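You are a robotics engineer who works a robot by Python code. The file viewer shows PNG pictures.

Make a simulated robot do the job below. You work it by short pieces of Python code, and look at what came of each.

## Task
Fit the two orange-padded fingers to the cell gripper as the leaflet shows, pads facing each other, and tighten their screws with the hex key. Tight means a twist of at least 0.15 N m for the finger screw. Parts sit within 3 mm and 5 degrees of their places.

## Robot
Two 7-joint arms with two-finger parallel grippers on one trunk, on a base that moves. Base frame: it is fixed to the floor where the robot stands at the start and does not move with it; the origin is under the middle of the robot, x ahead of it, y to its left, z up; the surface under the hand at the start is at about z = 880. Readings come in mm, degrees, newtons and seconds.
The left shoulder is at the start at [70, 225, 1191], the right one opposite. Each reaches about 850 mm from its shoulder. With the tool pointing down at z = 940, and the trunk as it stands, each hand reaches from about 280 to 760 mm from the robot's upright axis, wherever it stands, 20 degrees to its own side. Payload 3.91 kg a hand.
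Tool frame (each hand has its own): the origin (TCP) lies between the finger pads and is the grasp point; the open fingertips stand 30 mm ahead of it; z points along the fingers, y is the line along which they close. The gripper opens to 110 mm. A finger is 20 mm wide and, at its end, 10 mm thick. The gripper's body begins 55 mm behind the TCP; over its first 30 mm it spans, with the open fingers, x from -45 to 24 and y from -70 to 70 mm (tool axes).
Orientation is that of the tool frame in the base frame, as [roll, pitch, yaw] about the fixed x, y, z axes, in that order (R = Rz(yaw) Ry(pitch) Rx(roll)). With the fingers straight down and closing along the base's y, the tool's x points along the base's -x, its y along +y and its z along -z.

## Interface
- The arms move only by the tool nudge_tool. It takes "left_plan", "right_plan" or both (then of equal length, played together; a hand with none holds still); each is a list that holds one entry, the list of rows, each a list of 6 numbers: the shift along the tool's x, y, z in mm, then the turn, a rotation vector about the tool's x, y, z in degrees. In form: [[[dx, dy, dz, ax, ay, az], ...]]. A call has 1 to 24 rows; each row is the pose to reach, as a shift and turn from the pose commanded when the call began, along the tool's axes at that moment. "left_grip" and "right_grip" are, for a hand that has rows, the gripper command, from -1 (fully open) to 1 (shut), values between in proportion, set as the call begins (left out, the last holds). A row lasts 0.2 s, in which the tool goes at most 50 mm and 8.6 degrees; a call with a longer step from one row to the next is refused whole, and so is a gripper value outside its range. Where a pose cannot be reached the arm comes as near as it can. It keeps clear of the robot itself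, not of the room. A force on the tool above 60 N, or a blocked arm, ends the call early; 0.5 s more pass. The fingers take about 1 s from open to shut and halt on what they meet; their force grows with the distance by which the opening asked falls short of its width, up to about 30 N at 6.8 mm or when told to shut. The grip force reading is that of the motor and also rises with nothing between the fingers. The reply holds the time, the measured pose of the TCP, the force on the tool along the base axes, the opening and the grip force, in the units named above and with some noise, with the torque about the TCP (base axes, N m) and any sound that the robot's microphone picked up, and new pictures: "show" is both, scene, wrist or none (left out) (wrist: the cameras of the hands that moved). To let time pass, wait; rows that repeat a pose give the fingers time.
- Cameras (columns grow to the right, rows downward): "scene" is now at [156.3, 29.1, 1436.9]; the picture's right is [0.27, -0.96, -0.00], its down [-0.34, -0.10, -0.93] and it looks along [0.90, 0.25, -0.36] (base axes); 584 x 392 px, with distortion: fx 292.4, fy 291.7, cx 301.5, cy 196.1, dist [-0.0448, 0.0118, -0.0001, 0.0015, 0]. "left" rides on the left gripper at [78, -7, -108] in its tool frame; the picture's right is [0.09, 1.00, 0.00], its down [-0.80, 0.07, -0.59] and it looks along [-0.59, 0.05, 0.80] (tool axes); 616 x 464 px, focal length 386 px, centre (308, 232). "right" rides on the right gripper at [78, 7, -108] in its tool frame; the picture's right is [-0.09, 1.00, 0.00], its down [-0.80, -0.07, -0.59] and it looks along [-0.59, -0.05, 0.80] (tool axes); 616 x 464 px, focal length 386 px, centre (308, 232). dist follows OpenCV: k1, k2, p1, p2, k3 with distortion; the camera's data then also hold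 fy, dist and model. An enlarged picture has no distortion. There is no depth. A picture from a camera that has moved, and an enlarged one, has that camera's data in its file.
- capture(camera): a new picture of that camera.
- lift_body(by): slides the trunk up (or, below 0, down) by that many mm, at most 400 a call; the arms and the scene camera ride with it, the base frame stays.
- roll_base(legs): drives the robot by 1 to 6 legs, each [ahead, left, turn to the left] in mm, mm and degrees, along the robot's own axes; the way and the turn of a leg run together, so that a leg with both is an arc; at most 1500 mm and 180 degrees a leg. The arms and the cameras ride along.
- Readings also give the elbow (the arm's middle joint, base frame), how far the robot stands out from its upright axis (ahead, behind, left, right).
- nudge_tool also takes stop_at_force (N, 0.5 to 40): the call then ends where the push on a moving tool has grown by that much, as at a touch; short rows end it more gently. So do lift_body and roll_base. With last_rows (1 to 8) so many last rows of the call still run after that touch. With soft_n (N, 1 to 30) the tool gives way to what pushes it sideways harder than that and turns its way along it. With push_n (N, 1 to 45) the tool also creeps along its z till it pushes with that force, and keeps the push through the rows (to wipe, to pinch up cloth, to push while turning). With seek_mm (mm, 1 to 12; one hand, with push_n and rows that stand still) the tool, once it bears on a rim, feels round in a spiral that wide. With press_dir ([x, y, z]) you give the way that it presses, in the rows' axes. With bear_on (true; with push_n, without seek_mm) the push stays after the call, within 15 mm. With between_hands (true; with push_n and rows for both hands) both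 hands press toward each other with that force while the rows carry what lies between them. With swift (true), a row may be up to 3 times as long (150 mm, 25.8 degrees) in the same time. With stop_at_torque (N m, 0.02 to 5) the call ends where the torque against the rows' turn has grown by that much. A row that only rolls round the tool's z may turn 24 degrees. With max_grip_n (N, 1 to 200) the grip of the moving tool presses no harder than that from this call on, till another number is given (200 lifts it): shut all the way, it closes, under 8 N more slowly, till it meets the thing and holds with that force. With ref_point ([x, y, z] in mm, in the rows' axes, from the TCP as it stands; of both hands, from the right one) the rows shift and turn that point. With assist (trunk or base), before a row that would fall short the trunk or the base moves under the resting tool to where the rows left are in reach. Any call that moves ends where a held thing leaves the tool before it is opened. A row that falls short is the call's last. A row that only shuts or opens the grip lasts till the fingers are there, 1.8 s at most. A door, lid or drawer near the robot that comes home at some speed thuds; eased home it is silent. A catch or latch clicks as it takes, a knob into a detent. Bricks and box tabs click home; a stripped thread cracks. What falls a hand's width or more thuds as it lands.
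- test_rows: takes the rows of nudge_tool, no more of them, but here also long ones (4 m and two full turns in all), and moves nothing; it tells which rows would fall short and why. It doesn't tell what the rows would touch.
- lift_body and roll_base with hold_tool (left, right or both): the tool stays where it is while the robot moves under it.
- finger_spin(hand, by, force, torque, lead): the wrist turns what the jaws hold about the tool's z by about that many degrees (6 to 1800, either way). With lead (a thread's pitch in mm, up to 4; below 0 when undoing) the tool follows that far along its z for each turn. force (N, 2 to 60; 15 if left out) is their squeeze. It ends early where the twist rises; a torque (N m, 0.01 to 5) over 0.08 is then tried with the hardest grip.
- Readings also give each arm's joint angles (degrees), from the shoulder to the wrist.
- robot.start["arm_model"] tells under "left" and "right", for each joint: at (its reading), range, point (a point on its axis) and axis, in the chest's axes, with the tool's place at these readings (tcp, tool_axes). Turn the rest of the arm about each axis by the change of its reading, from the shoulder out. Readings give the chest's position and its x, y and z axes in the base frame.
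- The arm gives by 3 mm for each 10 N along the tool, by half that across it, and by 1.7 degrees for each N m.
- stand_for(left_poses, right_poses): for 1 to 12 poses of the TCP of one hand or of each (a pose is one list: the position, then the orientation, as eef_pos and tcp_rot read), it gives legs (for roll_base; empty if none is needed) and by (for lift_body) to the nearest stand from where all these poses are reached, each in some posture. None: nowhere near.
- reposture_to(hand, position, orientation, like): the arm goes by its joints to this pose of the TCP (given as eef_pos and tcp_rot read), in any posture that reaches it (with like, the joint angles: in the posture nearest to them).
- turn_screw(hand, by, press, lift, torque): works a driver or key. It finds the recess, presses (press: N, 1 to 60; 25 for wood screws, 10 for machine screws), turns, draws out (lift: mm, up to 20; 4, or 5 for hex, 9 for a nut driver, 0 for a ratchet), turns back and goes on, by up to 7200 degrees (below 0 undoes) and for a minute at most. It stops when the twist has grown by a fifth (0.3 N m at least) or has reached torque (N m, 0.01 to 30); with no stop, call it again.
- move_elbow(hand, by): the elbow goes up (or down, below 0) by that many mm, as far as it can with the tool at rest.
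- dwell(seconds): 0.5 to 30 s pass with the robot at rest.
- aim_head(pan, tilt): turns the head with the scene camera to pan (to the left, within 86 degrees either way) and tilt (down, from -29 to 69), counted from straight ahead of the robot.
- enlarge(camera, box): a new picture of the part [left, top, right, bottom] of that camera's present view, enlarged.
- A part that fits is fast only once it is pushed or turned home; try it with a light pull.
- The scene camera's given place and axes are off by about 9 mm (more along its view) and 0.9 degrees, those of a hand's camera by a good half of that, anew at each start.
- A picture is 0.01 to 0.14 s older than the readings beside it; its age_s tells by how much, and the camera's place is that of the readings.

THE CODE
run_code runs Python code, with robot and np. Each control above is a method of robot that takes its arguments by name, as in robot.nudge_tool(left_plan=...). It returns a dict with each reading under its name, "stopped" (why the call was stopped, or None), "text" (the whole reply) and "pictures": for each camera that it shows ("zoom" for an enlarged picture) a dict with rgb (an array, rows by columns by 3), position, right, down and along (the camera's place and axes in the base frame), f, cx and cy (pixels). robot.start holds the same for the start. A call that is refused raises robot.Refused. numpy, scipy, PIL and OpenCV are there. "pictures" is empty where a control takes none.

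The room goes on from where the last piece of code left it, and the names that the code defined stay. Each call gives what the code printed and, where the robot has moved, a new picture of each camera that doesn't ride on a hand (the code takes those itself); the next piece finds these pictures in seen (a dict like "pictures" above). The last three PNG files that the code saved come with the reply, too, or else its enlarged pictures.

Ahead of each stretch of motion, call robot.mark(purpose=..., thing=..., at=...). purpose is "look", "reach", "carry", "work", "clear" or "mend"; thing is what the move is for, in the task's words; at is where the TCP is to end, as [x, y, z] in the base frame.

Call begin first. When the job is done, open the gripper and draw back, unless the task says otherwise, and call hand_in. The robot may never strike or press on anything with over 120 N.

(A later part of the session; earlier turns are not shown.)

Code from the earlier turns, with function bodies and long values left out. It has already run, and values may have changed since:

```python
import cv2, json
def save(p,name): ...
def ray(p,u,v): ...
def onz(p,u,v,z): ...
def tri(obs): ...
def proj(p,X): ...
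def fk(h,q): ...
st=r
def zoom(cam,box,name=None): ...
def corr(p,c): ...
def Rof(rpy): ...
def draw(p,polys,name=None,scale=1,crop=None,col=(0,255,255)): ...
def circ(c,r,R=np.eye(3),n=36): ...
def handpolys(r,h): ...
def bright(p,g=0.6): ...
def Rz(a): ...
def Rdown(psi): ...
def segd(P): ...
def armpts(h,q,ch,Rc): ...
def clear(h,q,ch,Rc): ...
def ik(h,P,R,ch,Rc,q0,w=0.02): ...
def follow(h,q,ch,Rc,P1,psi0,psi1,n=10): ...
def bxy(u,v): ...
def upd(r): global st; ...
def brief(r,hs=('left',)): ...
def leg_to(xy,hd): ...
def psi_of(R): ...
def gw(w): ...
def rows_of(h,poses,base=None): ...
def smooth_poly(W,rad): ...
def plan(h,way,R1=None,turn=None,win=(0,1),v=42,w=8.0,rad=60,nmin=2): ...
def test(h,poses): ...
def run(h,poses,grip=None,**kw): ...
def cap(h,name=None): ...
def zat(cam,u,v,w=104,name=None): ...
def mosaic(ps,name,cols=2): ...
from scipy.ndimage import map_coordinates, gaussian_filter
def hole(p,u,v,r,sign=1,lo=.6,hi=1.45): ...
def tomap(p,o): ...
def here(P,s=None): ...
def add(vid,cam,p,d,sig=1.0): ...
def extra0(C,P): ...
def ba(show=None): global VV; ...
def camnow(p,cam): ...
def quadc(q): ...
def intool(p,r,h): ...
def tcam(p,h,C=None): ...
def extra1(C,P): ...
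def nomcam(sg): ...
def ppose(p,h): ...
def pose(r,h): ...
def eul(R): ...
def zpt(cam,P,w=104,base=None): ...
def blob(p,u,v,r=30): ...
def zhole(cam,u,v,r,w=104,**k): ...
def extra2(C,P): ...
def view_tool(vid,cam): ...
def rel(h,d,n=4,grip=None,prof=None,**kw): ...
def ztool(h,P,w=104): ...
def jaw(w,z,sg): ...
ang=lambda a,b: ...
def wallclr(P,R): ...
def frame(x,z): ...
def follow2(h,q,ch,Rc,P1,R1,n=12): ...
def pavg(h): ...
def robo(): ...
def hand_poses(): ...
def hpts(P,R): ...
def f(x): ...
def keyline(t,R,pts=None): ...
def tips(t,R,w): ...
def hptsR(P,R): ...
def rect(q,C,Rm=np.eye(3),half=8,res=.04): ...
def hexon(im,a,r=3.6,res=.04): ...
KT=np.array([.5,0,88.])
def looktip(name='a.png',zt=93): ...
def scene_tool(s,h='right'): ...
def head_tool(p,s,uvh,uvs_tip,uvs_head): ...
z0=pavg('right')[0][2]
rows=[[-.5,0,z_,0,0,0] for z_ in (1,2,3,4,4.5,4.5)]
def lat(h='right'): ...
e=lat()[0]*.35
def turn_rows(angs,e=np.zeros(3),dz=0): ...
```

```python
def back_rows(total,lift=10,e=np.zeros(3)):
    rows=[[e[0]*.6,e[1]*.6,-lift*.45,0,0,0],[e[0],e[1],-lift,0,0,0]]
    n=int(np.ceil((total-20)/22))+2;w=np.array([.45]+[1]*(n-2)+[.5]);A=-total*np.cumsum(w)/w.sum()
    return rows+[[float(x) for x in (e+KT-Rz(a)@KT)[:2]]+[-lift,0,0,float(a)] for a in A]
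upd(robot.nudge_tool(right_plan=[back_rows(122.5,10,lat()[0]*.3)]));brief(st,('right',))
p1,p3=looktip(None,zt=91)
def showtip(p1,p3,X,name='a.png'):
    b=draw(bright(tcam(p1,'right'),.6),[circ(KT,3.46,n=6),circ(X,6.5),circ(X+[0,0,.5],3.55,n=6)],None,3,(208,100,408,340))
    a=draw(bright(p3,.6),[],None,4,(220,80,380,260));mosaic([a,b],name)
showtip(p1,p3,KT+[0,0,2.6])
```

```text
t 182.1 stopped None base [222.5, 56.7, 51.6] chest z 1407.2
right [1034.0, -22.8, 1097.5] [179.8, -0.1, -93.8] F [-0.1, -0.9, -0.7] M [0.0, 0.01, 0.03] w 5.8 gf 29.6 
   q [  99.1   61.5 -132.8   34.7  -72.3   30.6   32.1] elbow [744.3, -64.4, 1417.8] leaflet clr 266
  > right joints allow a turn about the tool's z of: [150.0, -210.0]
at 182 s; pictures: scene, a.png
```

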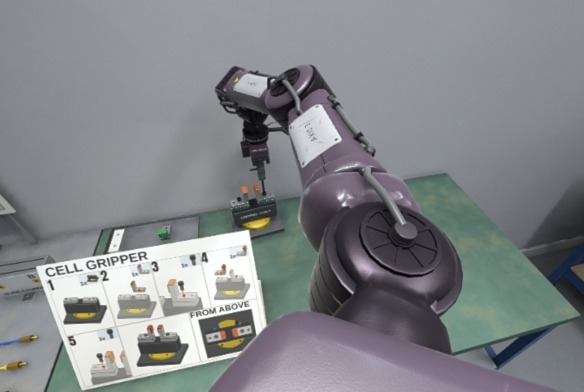

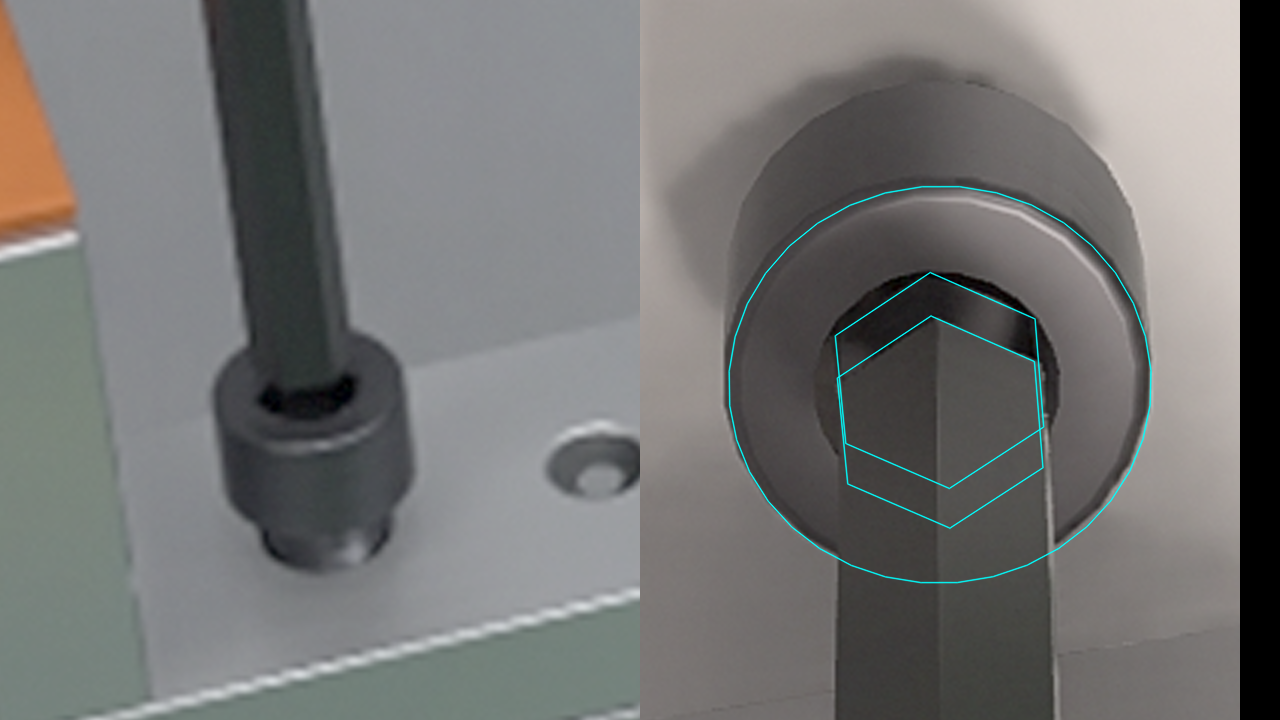

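```python
KT=np.array([.5,.12,88.])
def projN(q,P):
    d=np.array(P)-q['position'];w=d@q['along'];return np.stack([q['cx']+q['f']*(d@q['right'])/w,q['cy']+q['f']*(d@q['down'])/w],-1)
def fithead(p,x=None,z=None):
    """head's top centre in the tool frame, from its outline; give x (key is in) or z (key is out)"""
    q=tcam(p,'right');g=np.log(gaussian_filter(p['rgb'].astype(float).mean(2),.8)+8)
    A=np.radians(np.concatenate([np.arange(-90,91,6),np.arange(96,140,6),np.arange(-138,-95,6)]));dz=np.where(np.abs(A)<=np.pi/2,7.7,.4)
    U=np.stack([np.cos(A),np.sin(A),0*A],-1);Z=np.stack([0*A,0*A,dz],-1)
    A2=np.radians(np.arange(-50,51,5));U2=np.stack([np.cos(A2),np.sin(A2),0*A2],-1)
    def val(P): uv=projN(q,P);return map_coordinates(g,[uv[:,1],uv[:,0]],order=1,mode='nearest')
    def sc(C): return np.clip(val(C+Z+6.68*U)-val(C+Z+6.32*U),-.3,.6).sum()+np.clip(val(C+3.95*U2)-val(C+3.6*U2),-.3,.6).sum()
    best=(-1e9,None)
    for y in np.arange(-2.5,2.5,.08):
        for a in (np.arange(79,97,.2) if x is not None else np.arange(-2.5,3.5,.08)):
            C=np.array([x,y,a]) if x is not None else np.array([a,y,z]);s=sc(C)
            if s>best[0]: best=(s,C)
    return best[1].round(2),round(best[0],1)
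C,s=fithead(p1,z=90.6);print('out',C,s)
def insert(e,gap):
    D=gap+6.3
    upd(robot.nudge_tool(right_plan=[[[e[0],e[1],z_,0,0,0] for z_ in (gap*.55,gap+1,gap+3.8,D)]],stop_at_force=10))
    p,uv=ztool('right',[0,0,84],103);C,s=fithead(p,x=KT[0]);L=lat()
    print('in: depth %.1f y %.2f score %.0f lat %s Fz %.1f'%(KT[2]-C[2],C[1],s,L[0][:2].round(1),L[2]),'z',round(pavg('right')[0][2],1),'STOP' if st['stopped'] else '')
    return KT[2]-C[2]
def stroke(total,step=22,tq=.25):
    n=int(np.ceil((total-step*.85)/step))+2;w=np.array([.38]+[1]*(n-2)+[.5]);A=total*np.cumsum(w)/w.sum();p0=psi_of(pavg('right')[1])%360
    upd(robot.nudge_tool(right_plan=[turn_rows(A,np.clip(lat()[0]*.3,-.8,.8))],push_n=6,stop_at_torque=tq));L=lat();p_=psi_of(pavg('right')[1])%360
    print('turn: %.1f to psi %.1f Mz %.2f lat %s Fz %.1f'%(p0-p_,p_,L[1],L[0][:2].round(1),L[2]),'z',round(pavg('right')[0][2],1),'w',st['right_width'],st['right_joint angles'],st['stopped'] or '',[l for l in st['text'].split('\n') if 'sound' in l or 'heard' in l])
    return p0-p_
d=insert(np.clip((C-KT)*[.5,1,0],-.6,.6),2.6)
if d>3.5:
    stroke(94)
p1,p3=looktip(zt=84)
```

```text
out [ 0.62 -0.1  90.6 ] 30.4
in: depth 2.2 y 0.22 score 30 lat [0.9 0.2] Fz 0.5 z 1092.1 STOP
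at 184 s; pictures: scene, a.png
```

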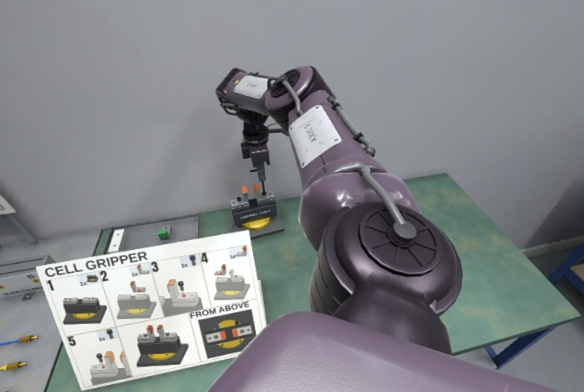

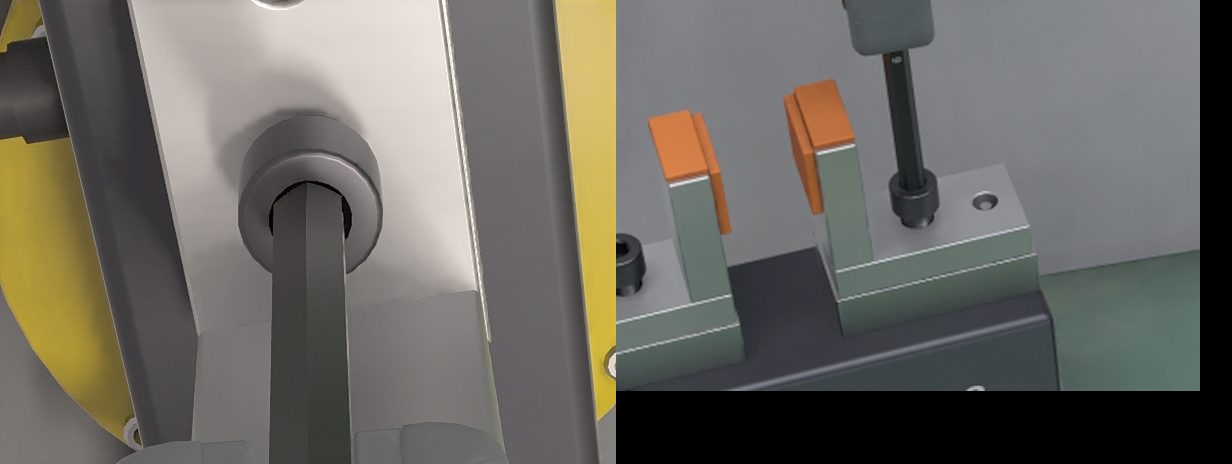

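```python
def stroke(total,step=22,tq=.25,pre=0):
    n=int(np.ceil((total-step*.85)/step))+2;w=np.array([.38]+[1]*(n-2)+[.5]);A=total*np.cumsum(w)/w.sum();p0=psi_of(pavg('right')[1])%360
    rows=turn_rows(A,np.clip(lat()[0]*.3,-.8,.8))
    if pre>.8:
        rows=[[0,0,pre,0,0,0]]+[[r[0],r[1],pre]+r[3:] for r in rows]
    upd(robot.nudge_tool(right_plan=[rows],push_n=6,stop_at_torque=tq));L=lat();p_=psi_of(pavg('right')[1])%360
    print('turn: %.1f to psi %.1f Mz %.2f lat %s Fz %.1f'%(p0-p_,p_,L[1],L[0][:2].round(1),L[2]),'z',round(pavg('right')[0][2],1),'w',st['right_width'],st['right_joint angles'],st['stopped'] or '',[l for l in st['text'].split('\n') if not l.startswith(('time','left','right','trunk','robot x','stands','chest','head','stopped'))])
    return p0-p_
stroke(94,pre=5.4-d)
if not st['stopped']:
    upd(robot.nudge_tool(right_plan=[back_rows(122.5,9.5,lat()[0]*.3)]));brief(st,('right',))
    p1,p3=looktip(None,zt=91);C,s=fithead(p1,z=90.1);print('out',C,s);showtip(p1,p3,C)
    mosaic([hexon(rect(bright(tcam(p1,'right'),.45),C),0)],'b.png',1)
```

```text
turn: 94.0 to psi 172.3 Mz -0.01 lat [-0.2  0. ] Fz -6.4 z 1088.6 w 5.8 [85.6, 59.3, -104.2, 21.0, -80.9, 15.8, 112.8]  []
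t 187.7 stopped None base [222.5, 56.7, 51.6] chest z 1407.8
right [1031.1, -21.3, 1096.7] [179.9, 0.2, -65.4] F [-0.6, 0.2, -0.1] M [0.03, 0.02, -0.02] w 5.8 gf 30.2 
   q [  99.6   62.3 -132.7   36.   -71.9   30.     4.1] elbow [741.7, -65.9, 1420.4] leaflet clr 265
  > right joints allow a turn about the tool's z of: [190.0, -180.0]
out [ 1.34 -1.22 90.1 ] 26.9
at 188 s; pictures: scene, a.png, b.png
```

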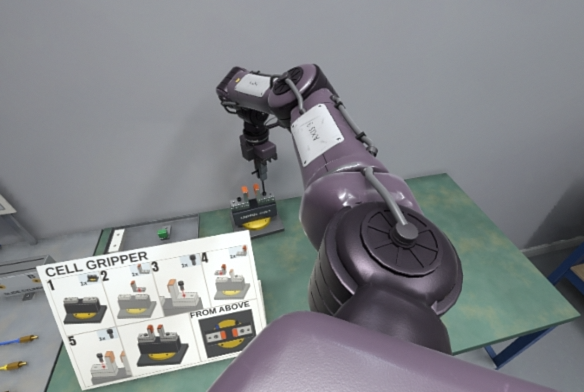

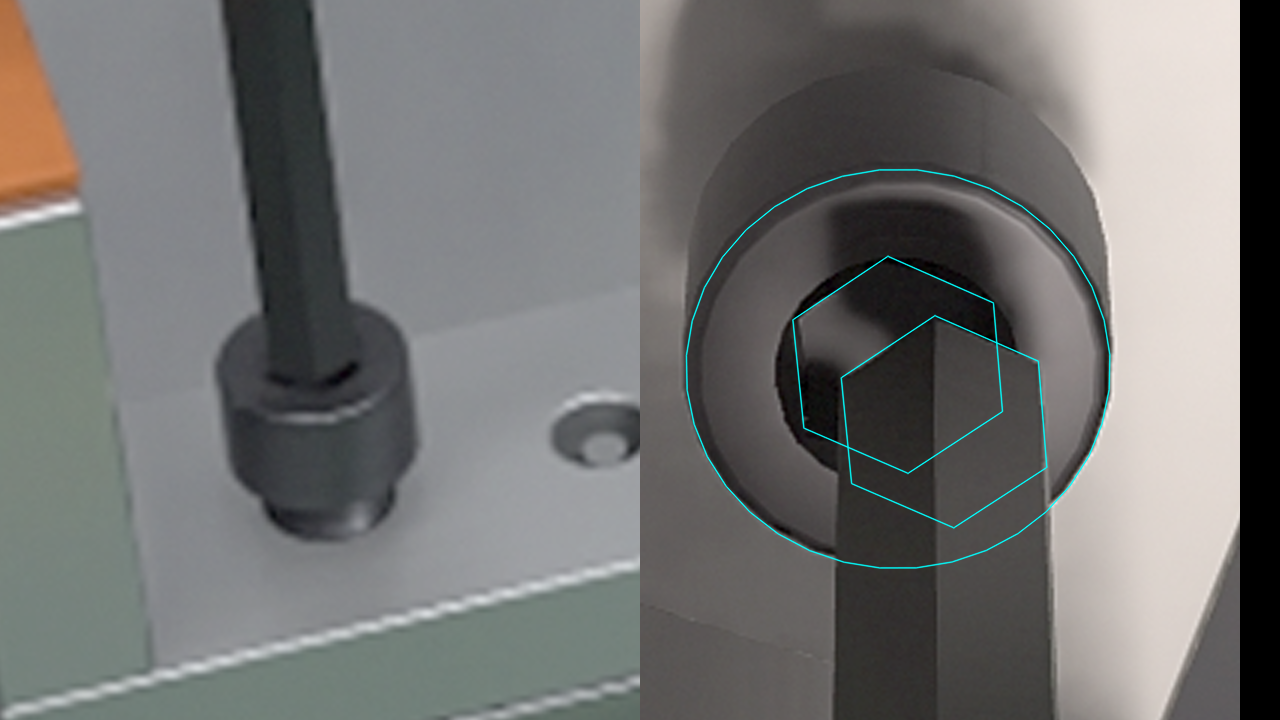

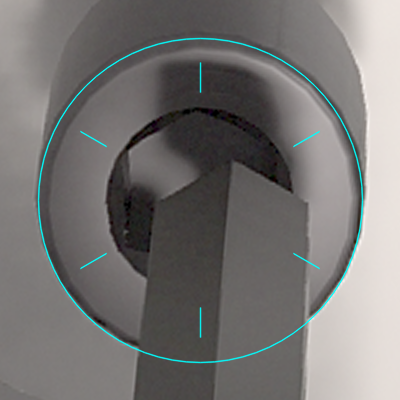

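```python
def insert(e,gap):
    D=gap+6.0
    upd(robot.nudge_tool(right_plan=[[[e[0],e[1],z_,0,0,0] for z_ in (gap*.35,gap+.6,gap+3.3,D)]],stop_at_force=16))
    p,uv=ztool('right',[0,0,84],103);C,s=fithead(p,x=KT[0]);L=lat()
    print('in: depth %.1f y %.2f score %.0f lat %s Fz %.1f'%(KT[2]-C[2],C[1],s,L[0][:2].round(1),L[2]),'z',round(pavg('right')[0][2],1),'STOP' if st['stopped'] else '')
    return KT[2]-C[2]
BIAS=np.zeros(3)
def back(total=122.5,lift=9.8):
    global BIAS,p1,p3
    rows=back_rows(total,lift,np.clip(lat()[0]*.3,-.8,.8));b=Rz(-total)@BIAS
    for r in rows: k=-r[5]/total;r[0]+=float(b[0]*k);r[1]+=float(b[1]*k)
    upd(robot.nudge_tool(right_plan=[rows]))
    p1,p3=looktip(None,zt=91);C,s=fithead(p1,z=90.4);print('out',C,s,'psi',round(psi_of(pavg('right')[1])%360,1),st['right_force'],st['stopped'] or '')
    BIAS=BIAS+.6*(C-KT)*[1,1,0]
    return C,s
def cycles(n,C,step=22):
    for i in range(n):
        d=insert((C-KT)*[1,1,0],C[2]-KT[2])
        if d<1.5: print('not in');return None
        a=stroke(122.5,step=step,pre=5.4-d)
        if st['stopped'] or a<115: return None
        C,s=back()
        if s<18 or st['stopped']: print('unsure');return None
    return C
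BIAS=.6*(C-KT)*[1,1,0]
C=cycles(5,C)
if C is not None: showtip(p1,p3,C)
else: p1,p3=looktip(zt=84)
```

```text
in: depth 5.2 y 0.30 score 27 lat [-0.2  1.2] Fz -1.1 z 1088.4 
turn: 122.7 to psi 172.2 Mz -0.01 lat [1.5 0.5] Fz -5.9 z 1089.1 w 5.8 [82.9, 53.1, -101.4, 8.1, -83.0, 16.5, 105.8]  []
out [ 0.22  1.02 90.4 ] 26.7 psi 294.7 [-0.6, 0.6, 0.0] 
in: depth 5.4 y 0.22 score 26 lat [-0.1 -0. ] Fz -2.9 z 1088.6 
turn: 122.3 to psi 172.5 Mz -0.01 lat [0.8 0. ] Fz -6.8 z 1088.2 w 5.8 [84.0, 54.5, -105.8, 12.2, -81.9, 19.5, 108.8]  []
out [-0.26 -0.26 90.4 ] 26.6 psi 294.6 [-0.4, -0.3, -1.3] 
in: depth 5.2 y 0.14 score 27 lat [ 1.3 -0.1] Fz -3.0 z 1087.8 
turn: 122.1 to psi 172.3 Mz -0.03 lat [-0.1 -0.7] Fz -4.7 z 1087.7 w 5.8 [82.9, 52.9, -103.8, 8.8, -82.4, 18.4, 107.1]  []
out [ 1.26  0.54 90.4 ] 26.5 psi 294.6 [0.4, -0.3, 0.1] 
in: depth 4.2 y 0.14 score 26 lat [0.  0.3] Fz -3.3 z 1087.9 
turn: 122.3 to psi 172.2 Mz 0.01 lat [0.3 0.3] Fz -6.3 z 1087.1 w 5.8 [83.2, 53.4, -102.2, 9.0, -82.8, 16.8, 106.6]  []
out [-0.34  0.22 90.4 ] 24.2 psi 294.7 [-0.6, -0.2, -1.1] 
in: depth 4.2 y 0.14 score 27 lat [ 0.3 -1.2] Fz -1.8 z 1087.2 
turn: 122.3 to psi 172.3 Mz 0.01 lat [ 0.  -0.6] Fz -3.0 z 1086.6 w 5.8 [83.1, 53.3, -104.8, 9.9, -82.1, 19.2, 107.8]  []
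out [ 0.7  -0.18 90.4 ] 26.3 psi 294.6 [0.3, -0.7, 0.1]
at 216 s; pictures: scene, a.png
```

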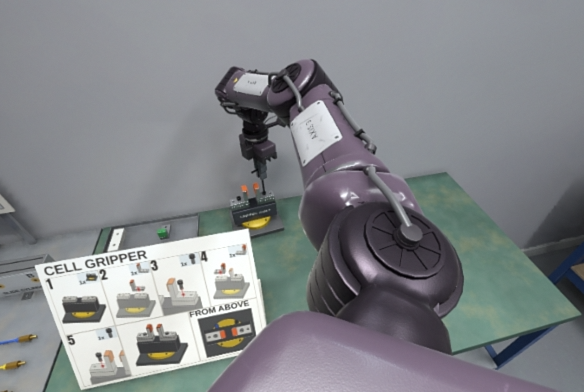

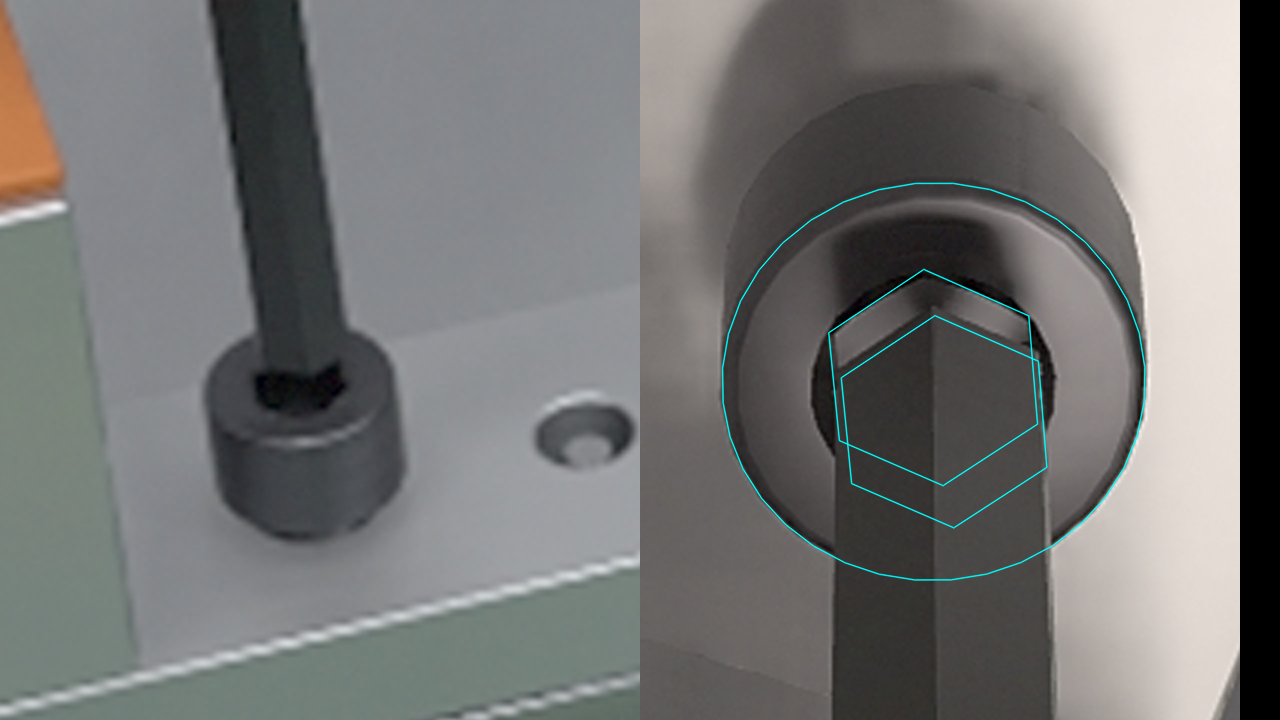

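```python
def cycles(n,C,step=22,tq=.15):
    for i in range(n):
        d=insert((C-KT)*[1,1,0],C[2]-KT[2])
        if d<1.5: print('not in');return None
        a=stroke(122.5,step=step,pre=5.4-d,tq=tq)
        if st['stopped'] or a<115 or lat()[1]<-.1: return None
        C,s=back()
        if s<18 or st['stopped']: print('unsure');return None
    return C
C=cycles(3,C)
if C is not None: showtip(p1,p3,C)
else: p1,p3=looktip(zt=84)
```

```text
in: depth 4.2 y 0.06 score 27 lat [0.2 0.2] Fz 0.0 z 1086.6 
turn: 122.6 to psi 172.3 Mz -0.05 lat [ 0.3 -0.2] Fz -4.4 z 1087.0 w 5.8 [83.9, 54.2, -103.8, 11.0, -82.7, 17.6, 107.8]  []
out [ 0.94 -0.34 90.4 ] 25.1 psi 294.8 [-0.9, 0.3, 0.2] 
in: depth 4.4 y 0.30 score 27 lat [-0.1 -0. ] Fz -4.2 z 1086.1 
turn: 122.3 to psi 172.2 Mz 0.00 lat [ 0.5 -0.7] Fz -3.2 z 1086.4 w 5.8 [83.3, 52.9, -107.0, 9.4, -82.0, 21.3, 108.1]  []
out [ 1.34  0.62 90.4 ] 28.2 psi 294.6 [0.4, -0.1, -0.1] 
in: depth 4.0 y -0.02 score 26 lat [-1.4 -0.6] Fz 0.5 z 1085.9 
turn: 122.4 to psi 172.2 Mz -0.01 lat [1.1 0.9] Fz -6.1 z 1085.1 w 5.8 [84.2, 54.5, -105.8, 11.4, -82.3, 19.9, 108.3]  []
out [-0.5   0.22 90.4 ] 26.7 psi 294.7 [-0.3, 0.0, -0.3]
at 232 s; pictures: scene, a.png
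```

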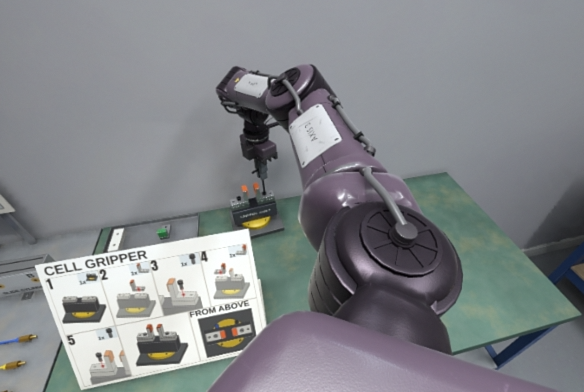

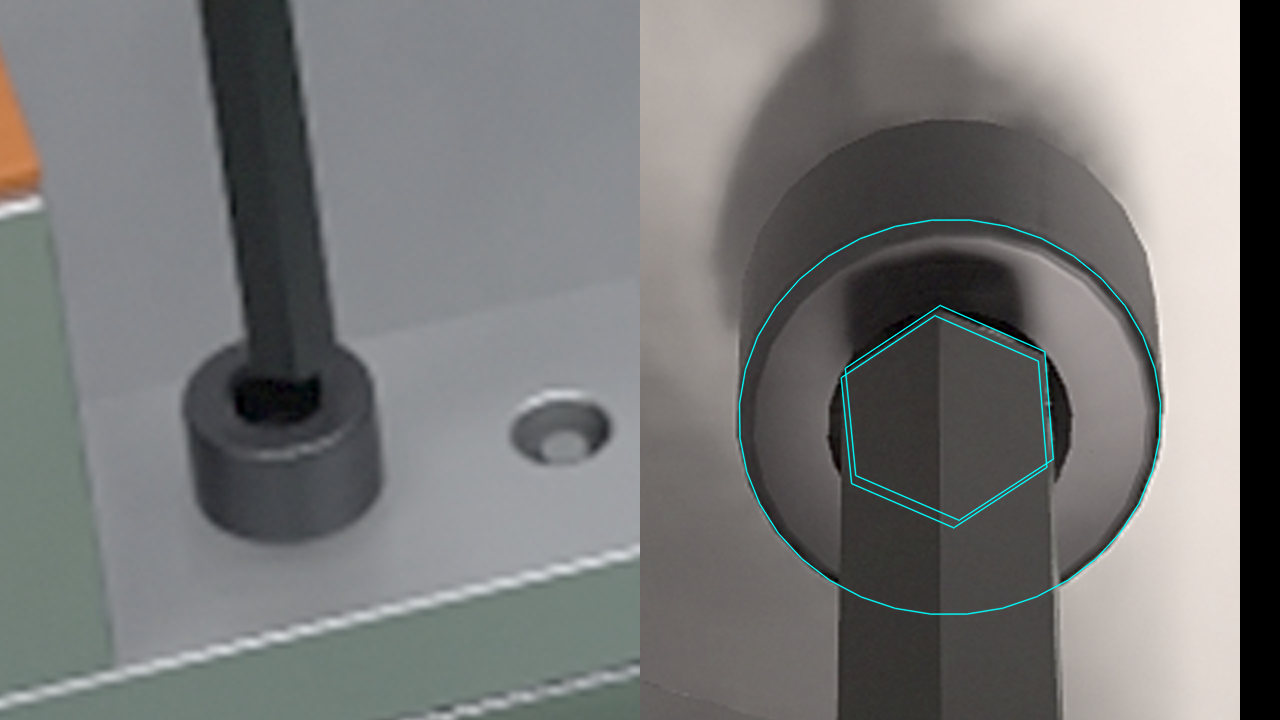

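```python
C=cycles(3,C,step=10,tq=.18)
if C is not None: showtip(p1,p3,C)
else: p1,p3=looktip(zt=84);brief(st,('right',))
```

```text
in: depth 1.4 y -0.02 score 19 lat [ 1.8 -0.6] Fz -12.2 z 1090.1 
not in
t 233.3 stopped None base [222.5, 56.7, 51.6] chest z 1403.5
right [1031.9, -23.3, 1089.9] [-179.7, -0.2, -65.5] F [0.7, -0.2, 12.2] M [-0.12, -0.11, -0.01] w 5.8 gf 30.4 
   q [  98.5   61.6 -132.9   34.9  -70.9   30.7    4.4] elbow [742.3, -63.8, 1417.8] leaflet clr 264
  > right joints allow a turn about the tool's z of: [190.0, -180.0]
at 233 s; pictures: scene, a.png
```

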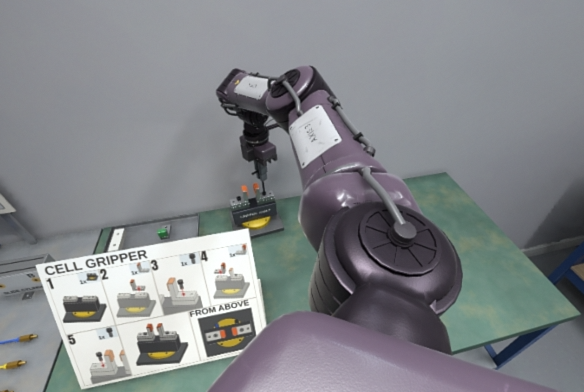

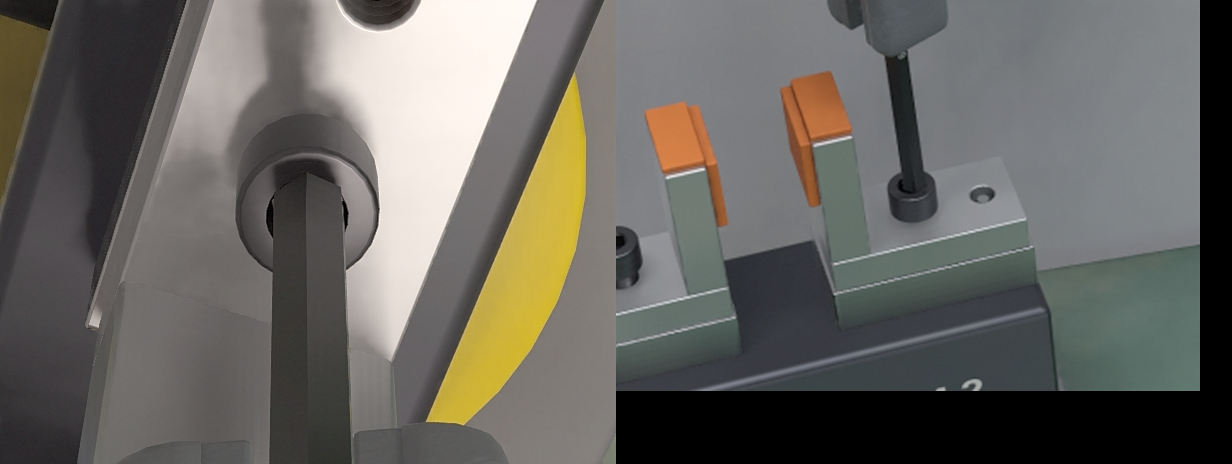

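```python
print(fithead(p1,z=88))
def relift():
    global p1,p3
    L=-lat()[2]*.3+1.5
    upd(robot.nudge_tool(right_plan=[[[0,0,-L*.6,0,0,0],[0,0,-L,0,0,0]]]))
    p1,p3=looktip(None,zt=91);C,s=fithead(p1,z=89.5);print('out',C,s,st['right_force']);return C
robot.mark(purpose='mend',thing='first finger screw',at=[1033,-23,1086])
C=relift();showtip(p1,p3,C,'b.png')
robot.mark(purpose='work',thing='first finger screw',at=[1033,-23,1085])
C=cycles(3,C,step=10,tq=.18)
if C is not None: showtip(p1,p3,C)
else: p1,p3=looktip(zt=84);brief(st,('right',))
```

```text
(array([-0.1, -0.1, 88. ]), np.float64(17.0))
out [ 0.22 -0.34 89.5 ] 26.1 [-0.2, 0.0, -0.3]
in: depth 4.4 y 0.22 score 28 lat [1.1 0. ] Fz -3.9 z 1085.1 
turn: 122.0 to psi 172.5 Mz 0.02 lat [-0.  -1.2] Fz -7.5 z 1084.4 w 5.8 [83.5, 53.3, -104.5, 9.6, -82.5, 18.7, 107.3]  []
out [ 0.78  1.18 90.4 ] 27.0 psi 294.7 [-0.4, 0.3, -0.5] 
in: depth 1.8 y -0.26 score 21 lat [1.6 0.1] Fz -11.2 z 1090.2 
turn: 122.5 to psi 171.9 Mz -0.03 lat [0.2 1. ] Fz -5.5 z 1084.5 w 5.8 [83.3, 54.2, -102.2, 10.0, -82.6, 17.2, 107.1]  []
out [-3.40e-01  6.00e-02  9.04e+01] 29.2 psi 294.8 [0.4, 0.0, -0.5] 
in: depth 4.4 y 0.14 score 28 lat [ 0.5 -0.3] Fz -5.5 z 1084.6 
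turn: 41.0 to psi 253.6 Mz 0.03 lat [0.8 0.2] Fz -1.3 z 1085.0 w 5.8 [90.6, 60.2, -118.3, 27.2, -76.6, 24.5, 38.0] stopped in row 8 (right hand): the torque grew by the amount asked; the commanded pose is now the measured one []
t 250.8 stopped stopped in row 8 (right hand): the torque grew by the amount asked; the commanded pose is now the measured one base [222.4, 56.8, 51.6] chest z 1403.5
right [1034.0, -22.6, 1083.8] [-179.9, -0.2, -106.4] F [-0.8, 0.4, 1.3] M [-0.06, 0.04, -0.03] w 5.8 gf 29.9 
   q [  90.6   60.2 -118.3   27.2  -76.6   24.5   38. ] elbow [746.1, -57.0, 1395.0] leaflet clr 255
  > right joints allow a turn about the tool's z of: [150.0, -220.0]
  > stopped in row 8 (right hand): the torque grew by the amount asked; the commanded pose is now the measured one
at 251 s; pictures: scene, b.png, a.png
```

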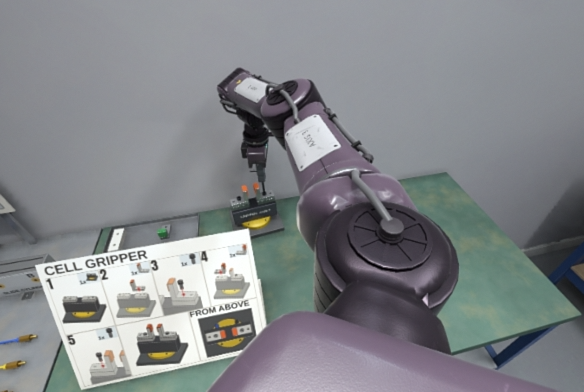

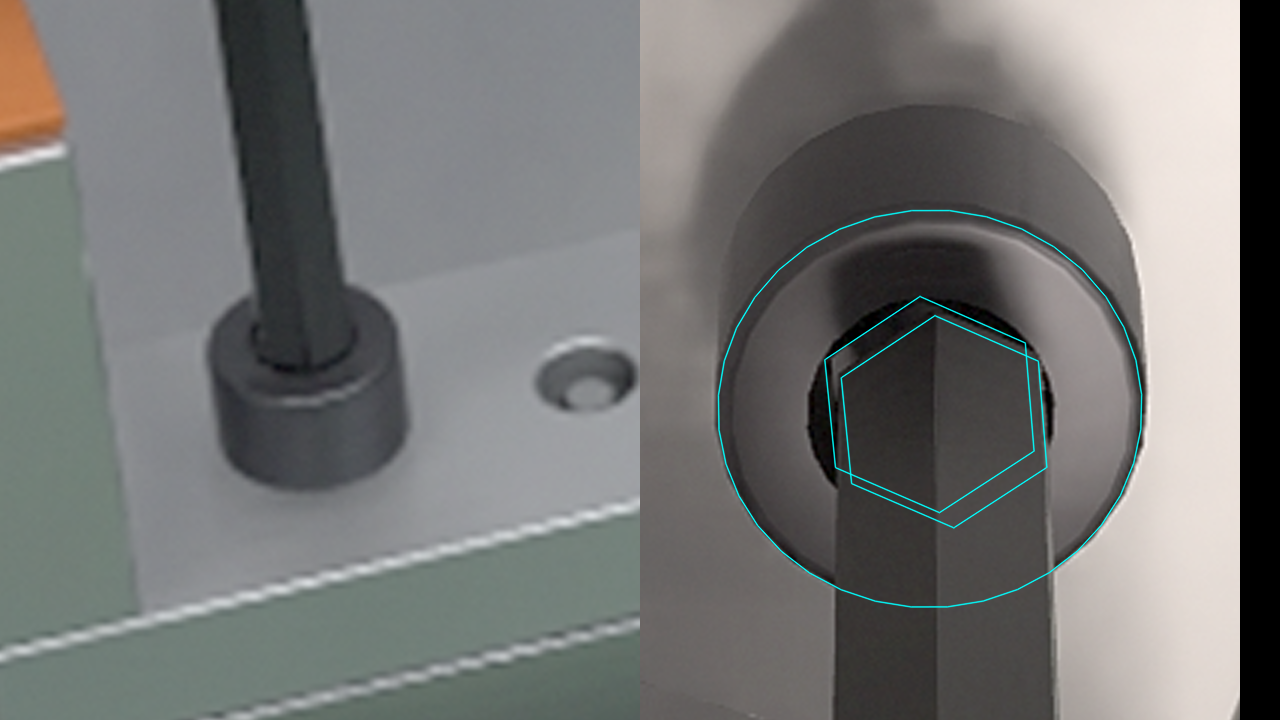

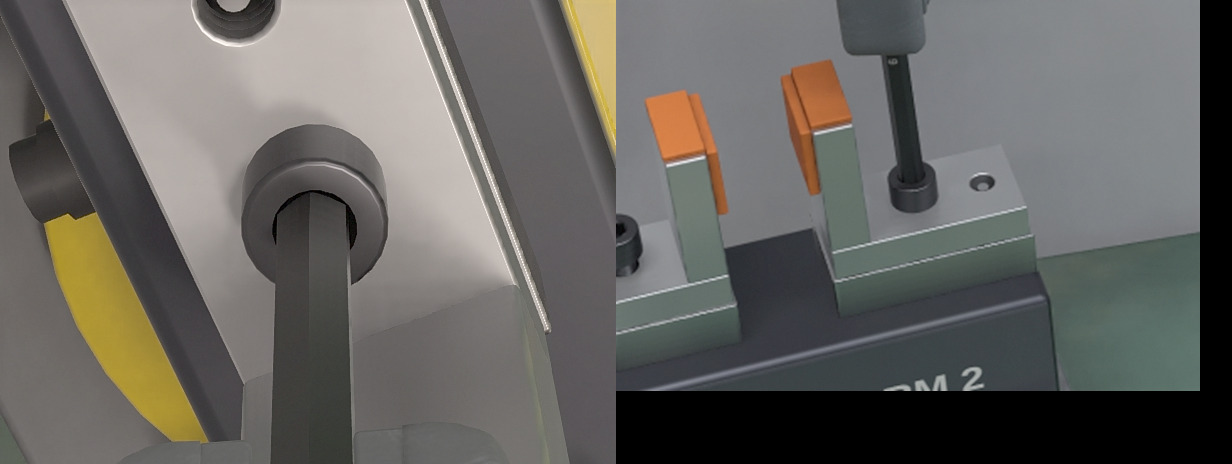

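```python
def snug(target=.28,maxn=10):
    for i in range(maxn):
        m=-lat()[1];a=3.0 if m<.1 else 1.8
        upd(robot.nudge_tool(right_plan=[[[0,0,1.2 if i==0 else 0,0,0,a*k] for k in (.5,1)]]));L=lat()
        print('psi %.1f Mz %.2f lat %s Fz %.1f w %.1f'%(psi_of(pavg('right')[1])%360,L[1],L[0][:2].round(1),L[2],st['right_width']),st['stopped'] or '',[l for l in st['text'].split('\n') if not l.startswith(('time','left','right','trunk','robot x','stands','chest','head','stopped'))])
        if -L[1]>=target or st['stopped'] or st['right_width']>6.8: break
snug(maxn=6)
p1,p3=looktip(zt=84)
```

```text
psi 250.6 Mz -0.07 lat [0.8 0.6] Fz -3.2 w 5.8  []
psi 247.7 Mz -0.22 lat [-0.2 -0.5] Fz -3.7 w 5.8  []
psi 246.1 Mz -0.25 lat [-0.3 -0.7] Fz -3.6 w 5.9  []
psi 244.6 Mz -0.31 lat [-0.8 -1. ] Fz -3.3 w 5.9  []
at 254 s; pictures: scene, a.png
```

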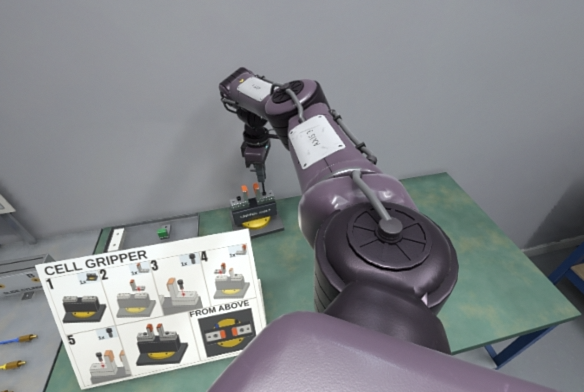

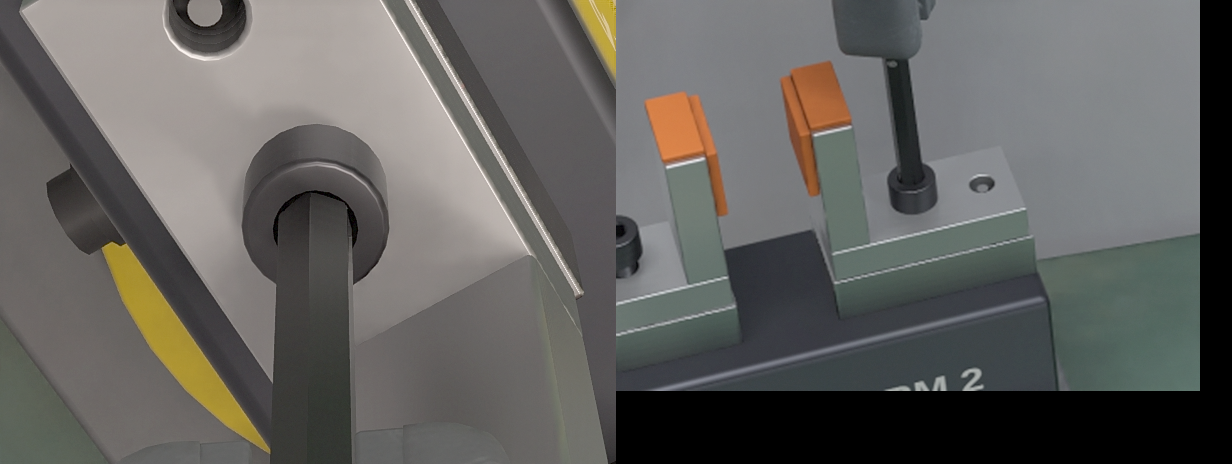

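```python
t,R=pavg('right');SR=t+R@KT;print(SR)
upd(robot.nudge_tool(right_plan=[[[0,0,-.5,0,0,-3],[0,0,-1.5,0,0,-5.3],[0,0,-6,0,0,-5.3],[0,0,-14,0,0,-5.3]]]));brief(st,('right',))
robot.mark(purpose='carry',thing='hex key',at=[1032,57,1100])
t,R=pavg('right')
ps=plan('right',[[t[0]-2,t[1],1146],[1021,58,1140]],Rdown(250),v=28,rad=18);print(len(ps),test('right',ps)['text'],[p[0].round().tolist() for p in ps])
run('right',ps)
t,R=pavg('right');Hh=R.T@(np.array([SR[0]-1.3,SR[1]+80.3,1006.6])-t)
p1,uv=ztool('right',Hh,103);pk,uv=ztool('right',[0,0,70],103)
mosaic([bright(p1,.6),hexon(rect(bright(tcam(p1,'right'),.5),Hh),0),draw(bright(tcam(pk,'right'),.6),[circ(KT,3.46,n=6)])],'a.png')
```

```text
[1033.80148814  -23.47059772  996.87644756]
t 254.9 stopped None base [222.5, 56.8, 51.6] chest z 1403.0
right [1034.2, -21.4, 1096.6] [-180.0, 0.0, -110.9] F [-0.3, -0.9, 0.0] M [0.03, 0.02, -0.01] w 5.8 gf 30.3 
   q [  92.    60.6 -116.3   26.8  -79.1   22.3   40.7] elbow [746.1, -56.7, 1399.6] leaflet clr 264
  > right joints allow a turn about the tool's z of: [140.0, -220.0]
7 every row is in reach [[1033.0, -22.0, 1106.0], [1033.0, -22.0, 1124.0], [1031.0, -14.0, 1144.0], [1028.0, 9.0, 1144.0], [1025.0, 31.0, 1142.0], [1022.0, 50.0, 1141.0], [1021.0, 58.0, 1140.0]]
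t 256.9 stopped None base [222.5, 56.7, 51.6] chest z 1402.8
right [1021.0, 58.3, 1138.2] [-180.0, -0.1, -109.9] F [0.7, 0.3, -0.4] M [-0.01, 0.03, 0.01] w 5.8 gf 29.9 
   q [ 102.6   56.9 -122.8   37.1  -81.7   21.7   51.4] elbow [742.0, -38.2, 1431.4] leaflet clr 241
  > right joints allow a turn about the tool's z of: [120.0, -230.0]
   err [-1.2  0.6 -0.8] [0.05 0.07 0.06]
at 257 s; pictures: scene, a.png
```

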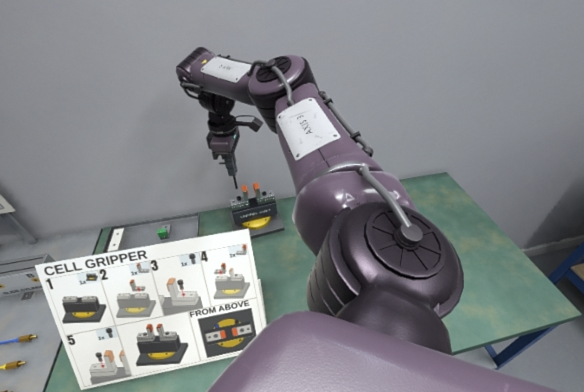

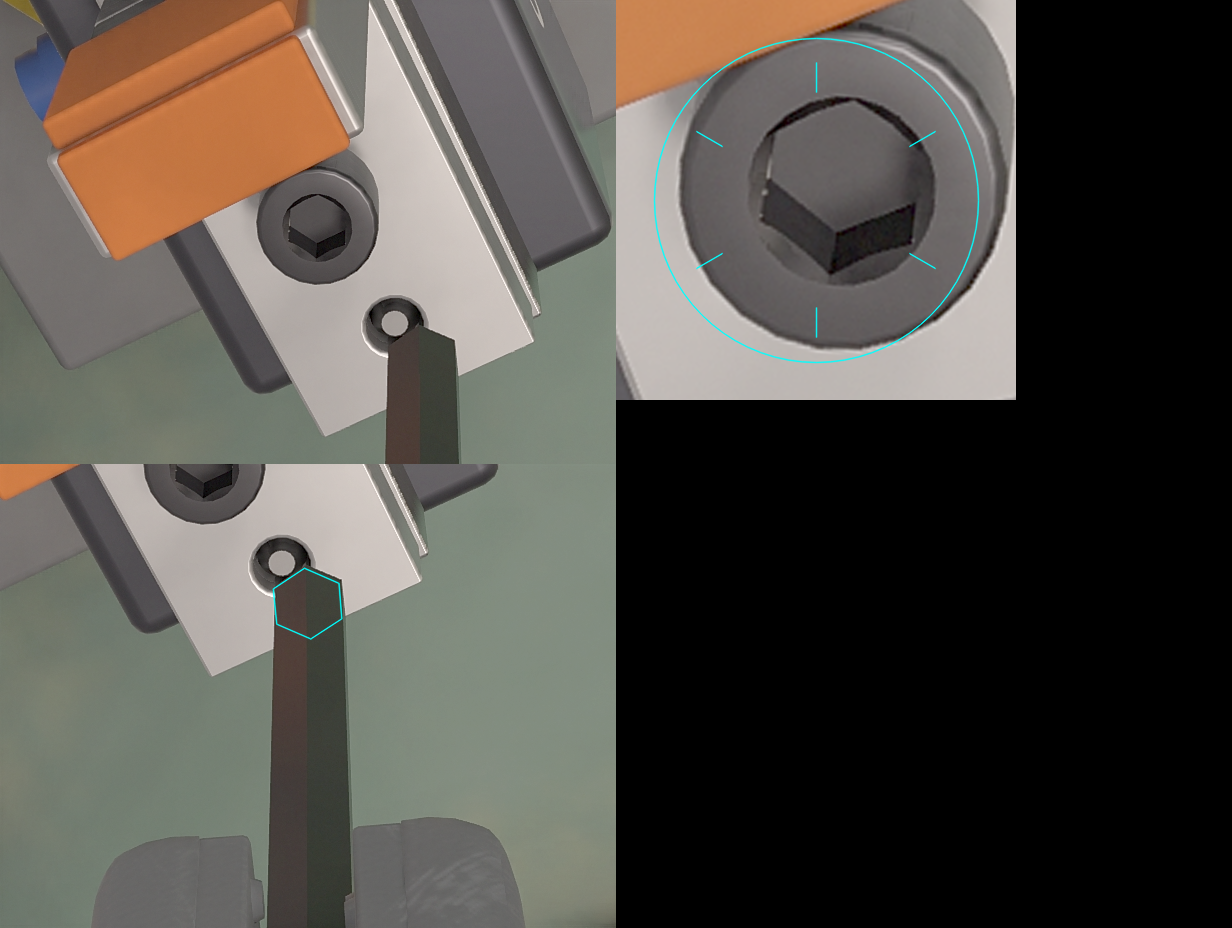

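```python
KT=np.array([.7,.27,88.]);Hh2=Hh+[.36,1.04,0];q=tcam(p1,'right')
U=np.array([onz(q,*uv,Hh2[2]-31.2) for uv in [(299,34),(352,145),(115,263),(57,153)]]);print(R@(U.mean(0)-Hh2),[np.linalg.norm(U[i]-U[i-1]).round(2) for i in range(4)])
Hw=t+R@Hh2;R1=Rdown(psi_of(R)%360+52.5);tgt=Hw+[0,0,3.5]-R1@KT
ps=plan('right',[tgt+[0,0,28],tgt],R1,turn=52.5,win=(0,.85),v=16,rad=12);print(len(ps),test('right',ps)['text'])
run('right',ps)
p1,p3=looktip(zt=91)
print(robot.test_rows(right_plan=[[[0,0,9,0,0,a] for a in (0,30,60,90,123)]])['text'])
```

```text
[  0.19284064 -21.08656049  31.20867328] [np.float64(24.97), np.float64(11.0), np.float64(25.24), np.float64(11.48)]
9 every row is in reach
t 259.1 stopped None base [222.5, 56.7, 51.6] chest z 1403.6
right [1032.5, 57.4, 1097.8] [-179.9, -0.4, -57.1] F [-0.2, 0.2, -0.3] M [-0.01, 0.04, 0.02] w 5.8 gf 29.9 
   q [  98.2   52.7 -133.2   33.6  -71.7   32.5    3.5] elbow [747.1, -15.6, 1417.1] leaflet clr 251
  > right joints allow a turn about the tool's z of: [180.0, -180.0]
   err [1.7 0.7 1.3] [-0.22 -0.28  0.04]
every row is in reach
at 259 s; pictures: scene, a.png
```

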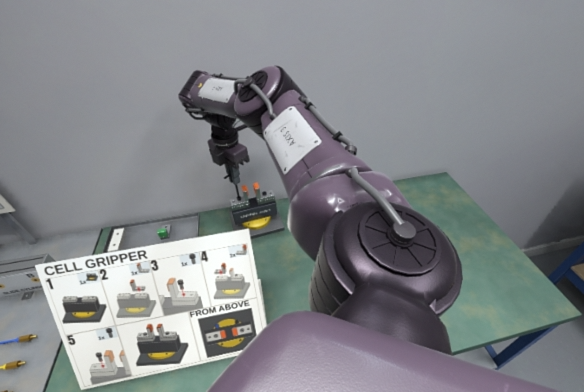

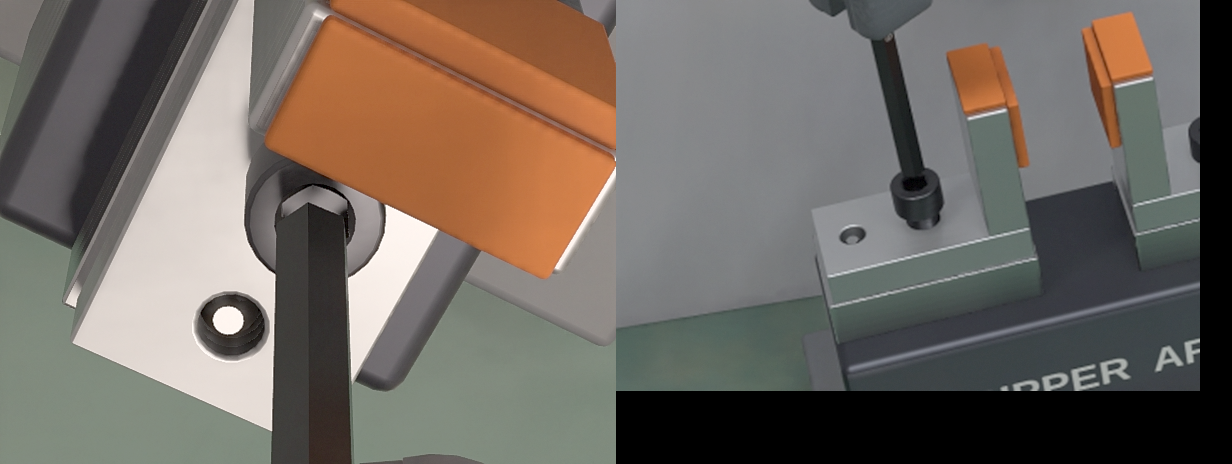

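```python
def fithead(p,x=None,z=None):
    q=tcam(p,'right');rgb=p['rgb'].astype(float);g=np.log(gaussian_filter(rgb.mean(2),.8)+8)
    ok=1-cv2.dilate((gaussian_filter(rgb[...,0]-1.6*rgb[...,2],1)>12).astype(np.uint8),np.ones((7,7),np.uint8)).astype(float)
    A=np.radians(np.concatenate([np.arange(92,142,3),-np.arange(92,142,3)]));U=np.stack([np.cos(A),np.sin(A),0*A],-1);Z=np.array([0,0,.4])
    A2=np.radians(np.arange(-72,73,4));U2=np.stack([np.cos(A2),np.sin(A2),0*A2],-1)
    def val(P,im=g): uv=projN(q,P);return map_coordinates(im,[uv[:,1],uv[:,0]],order=1,mode='nearest')
    def sc(C): return (np.clip(val(C+Z+6.68*U)-val(C+Z+6.32*U),-.3,.8)*val(C+Z+6.5*U,ok)).sum()+(np.clip(val(C+3.95*U2)-val(C+3.6*U2),-.3,.8)*val(C+3.8*U2,ok)).sum()
    best=(-1e9,None)
    for y in np.arange(-2.5,2.8,.08):
        for a in (np.arange(79,97,.2) if x is not None else np.arange(-2.5,3.5,.08)):
            C=np.array([x,y,a]) if x is not None else np.array([a,y,z]);s=sc(C)
            if s>best[0]: best=(s,C)
    return best[1].round(2),round(best[0],1)
C,s=fithead(p1,z=91.2);print(C,s)
X,res,qs=head_tool(p1,p3,proj(tcam(p1,'right'),C),(297,173),(299.5,183));print(X,res,X-KT)
a=draw(bright(qs,.6),[circ(KT,3.46,n=6),circ(X,6.5)],None,4,(220,80,380,260))
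b=draw(bright(tcam(p1,'right'),.6),[circ(KT,3.46,n=6),circ(X,6.5),circ(X+[0,0,.5],3.55,n=6)],None,3,(208,100,408,340))
mosaic([a,b],'b.png')
assert np.abs((X-KT)[:2]).max()<1.5 and 2<X[2]-88<5
robot.mark(purpose='work',thing='second finger screw',at=[1032,57,1085])
def insert(e,gap):
    D=gap+5.6
    upd(robot.nudge_tool(right_plan=[[[e[0],e[1],z_,0,0,0] for z_ in (gap*.3,gap-.4,gap+2.3,D)]],stop_at_force=16))
    p,uv=ztool('right',[0,0,84],103);C,s=fithead(p,x=KT[0]);L=lat()
    print('in: depth %.1f y %.2f score %.0f lat %s Fz %.1f'%(KT[2]-C[2],C[1],s,L[0][:2].round(1),L[2]),'z',round(pavg('right')[0][2],1),'STOP' if st['stopped'] else '')
    return KT[2]-C[2]
d=insert((X-KT)*[1,1,0],X[2]-88)
p1,p3=looktip(zt=84)
```

```text
[ 0.94  0.7  91.2 ] 47.8
[ 0.73003117  0.58526273 91.43105252] [0.15, 0.15] [0.03003117 0.31526273 3.43105252]
in: depth 2.6 y 0.46 score 34 lat [ 0.2 -0.1] Fz -10.4 z 1093.4
at 260 s; pictures: scene, b.png, a.png
```

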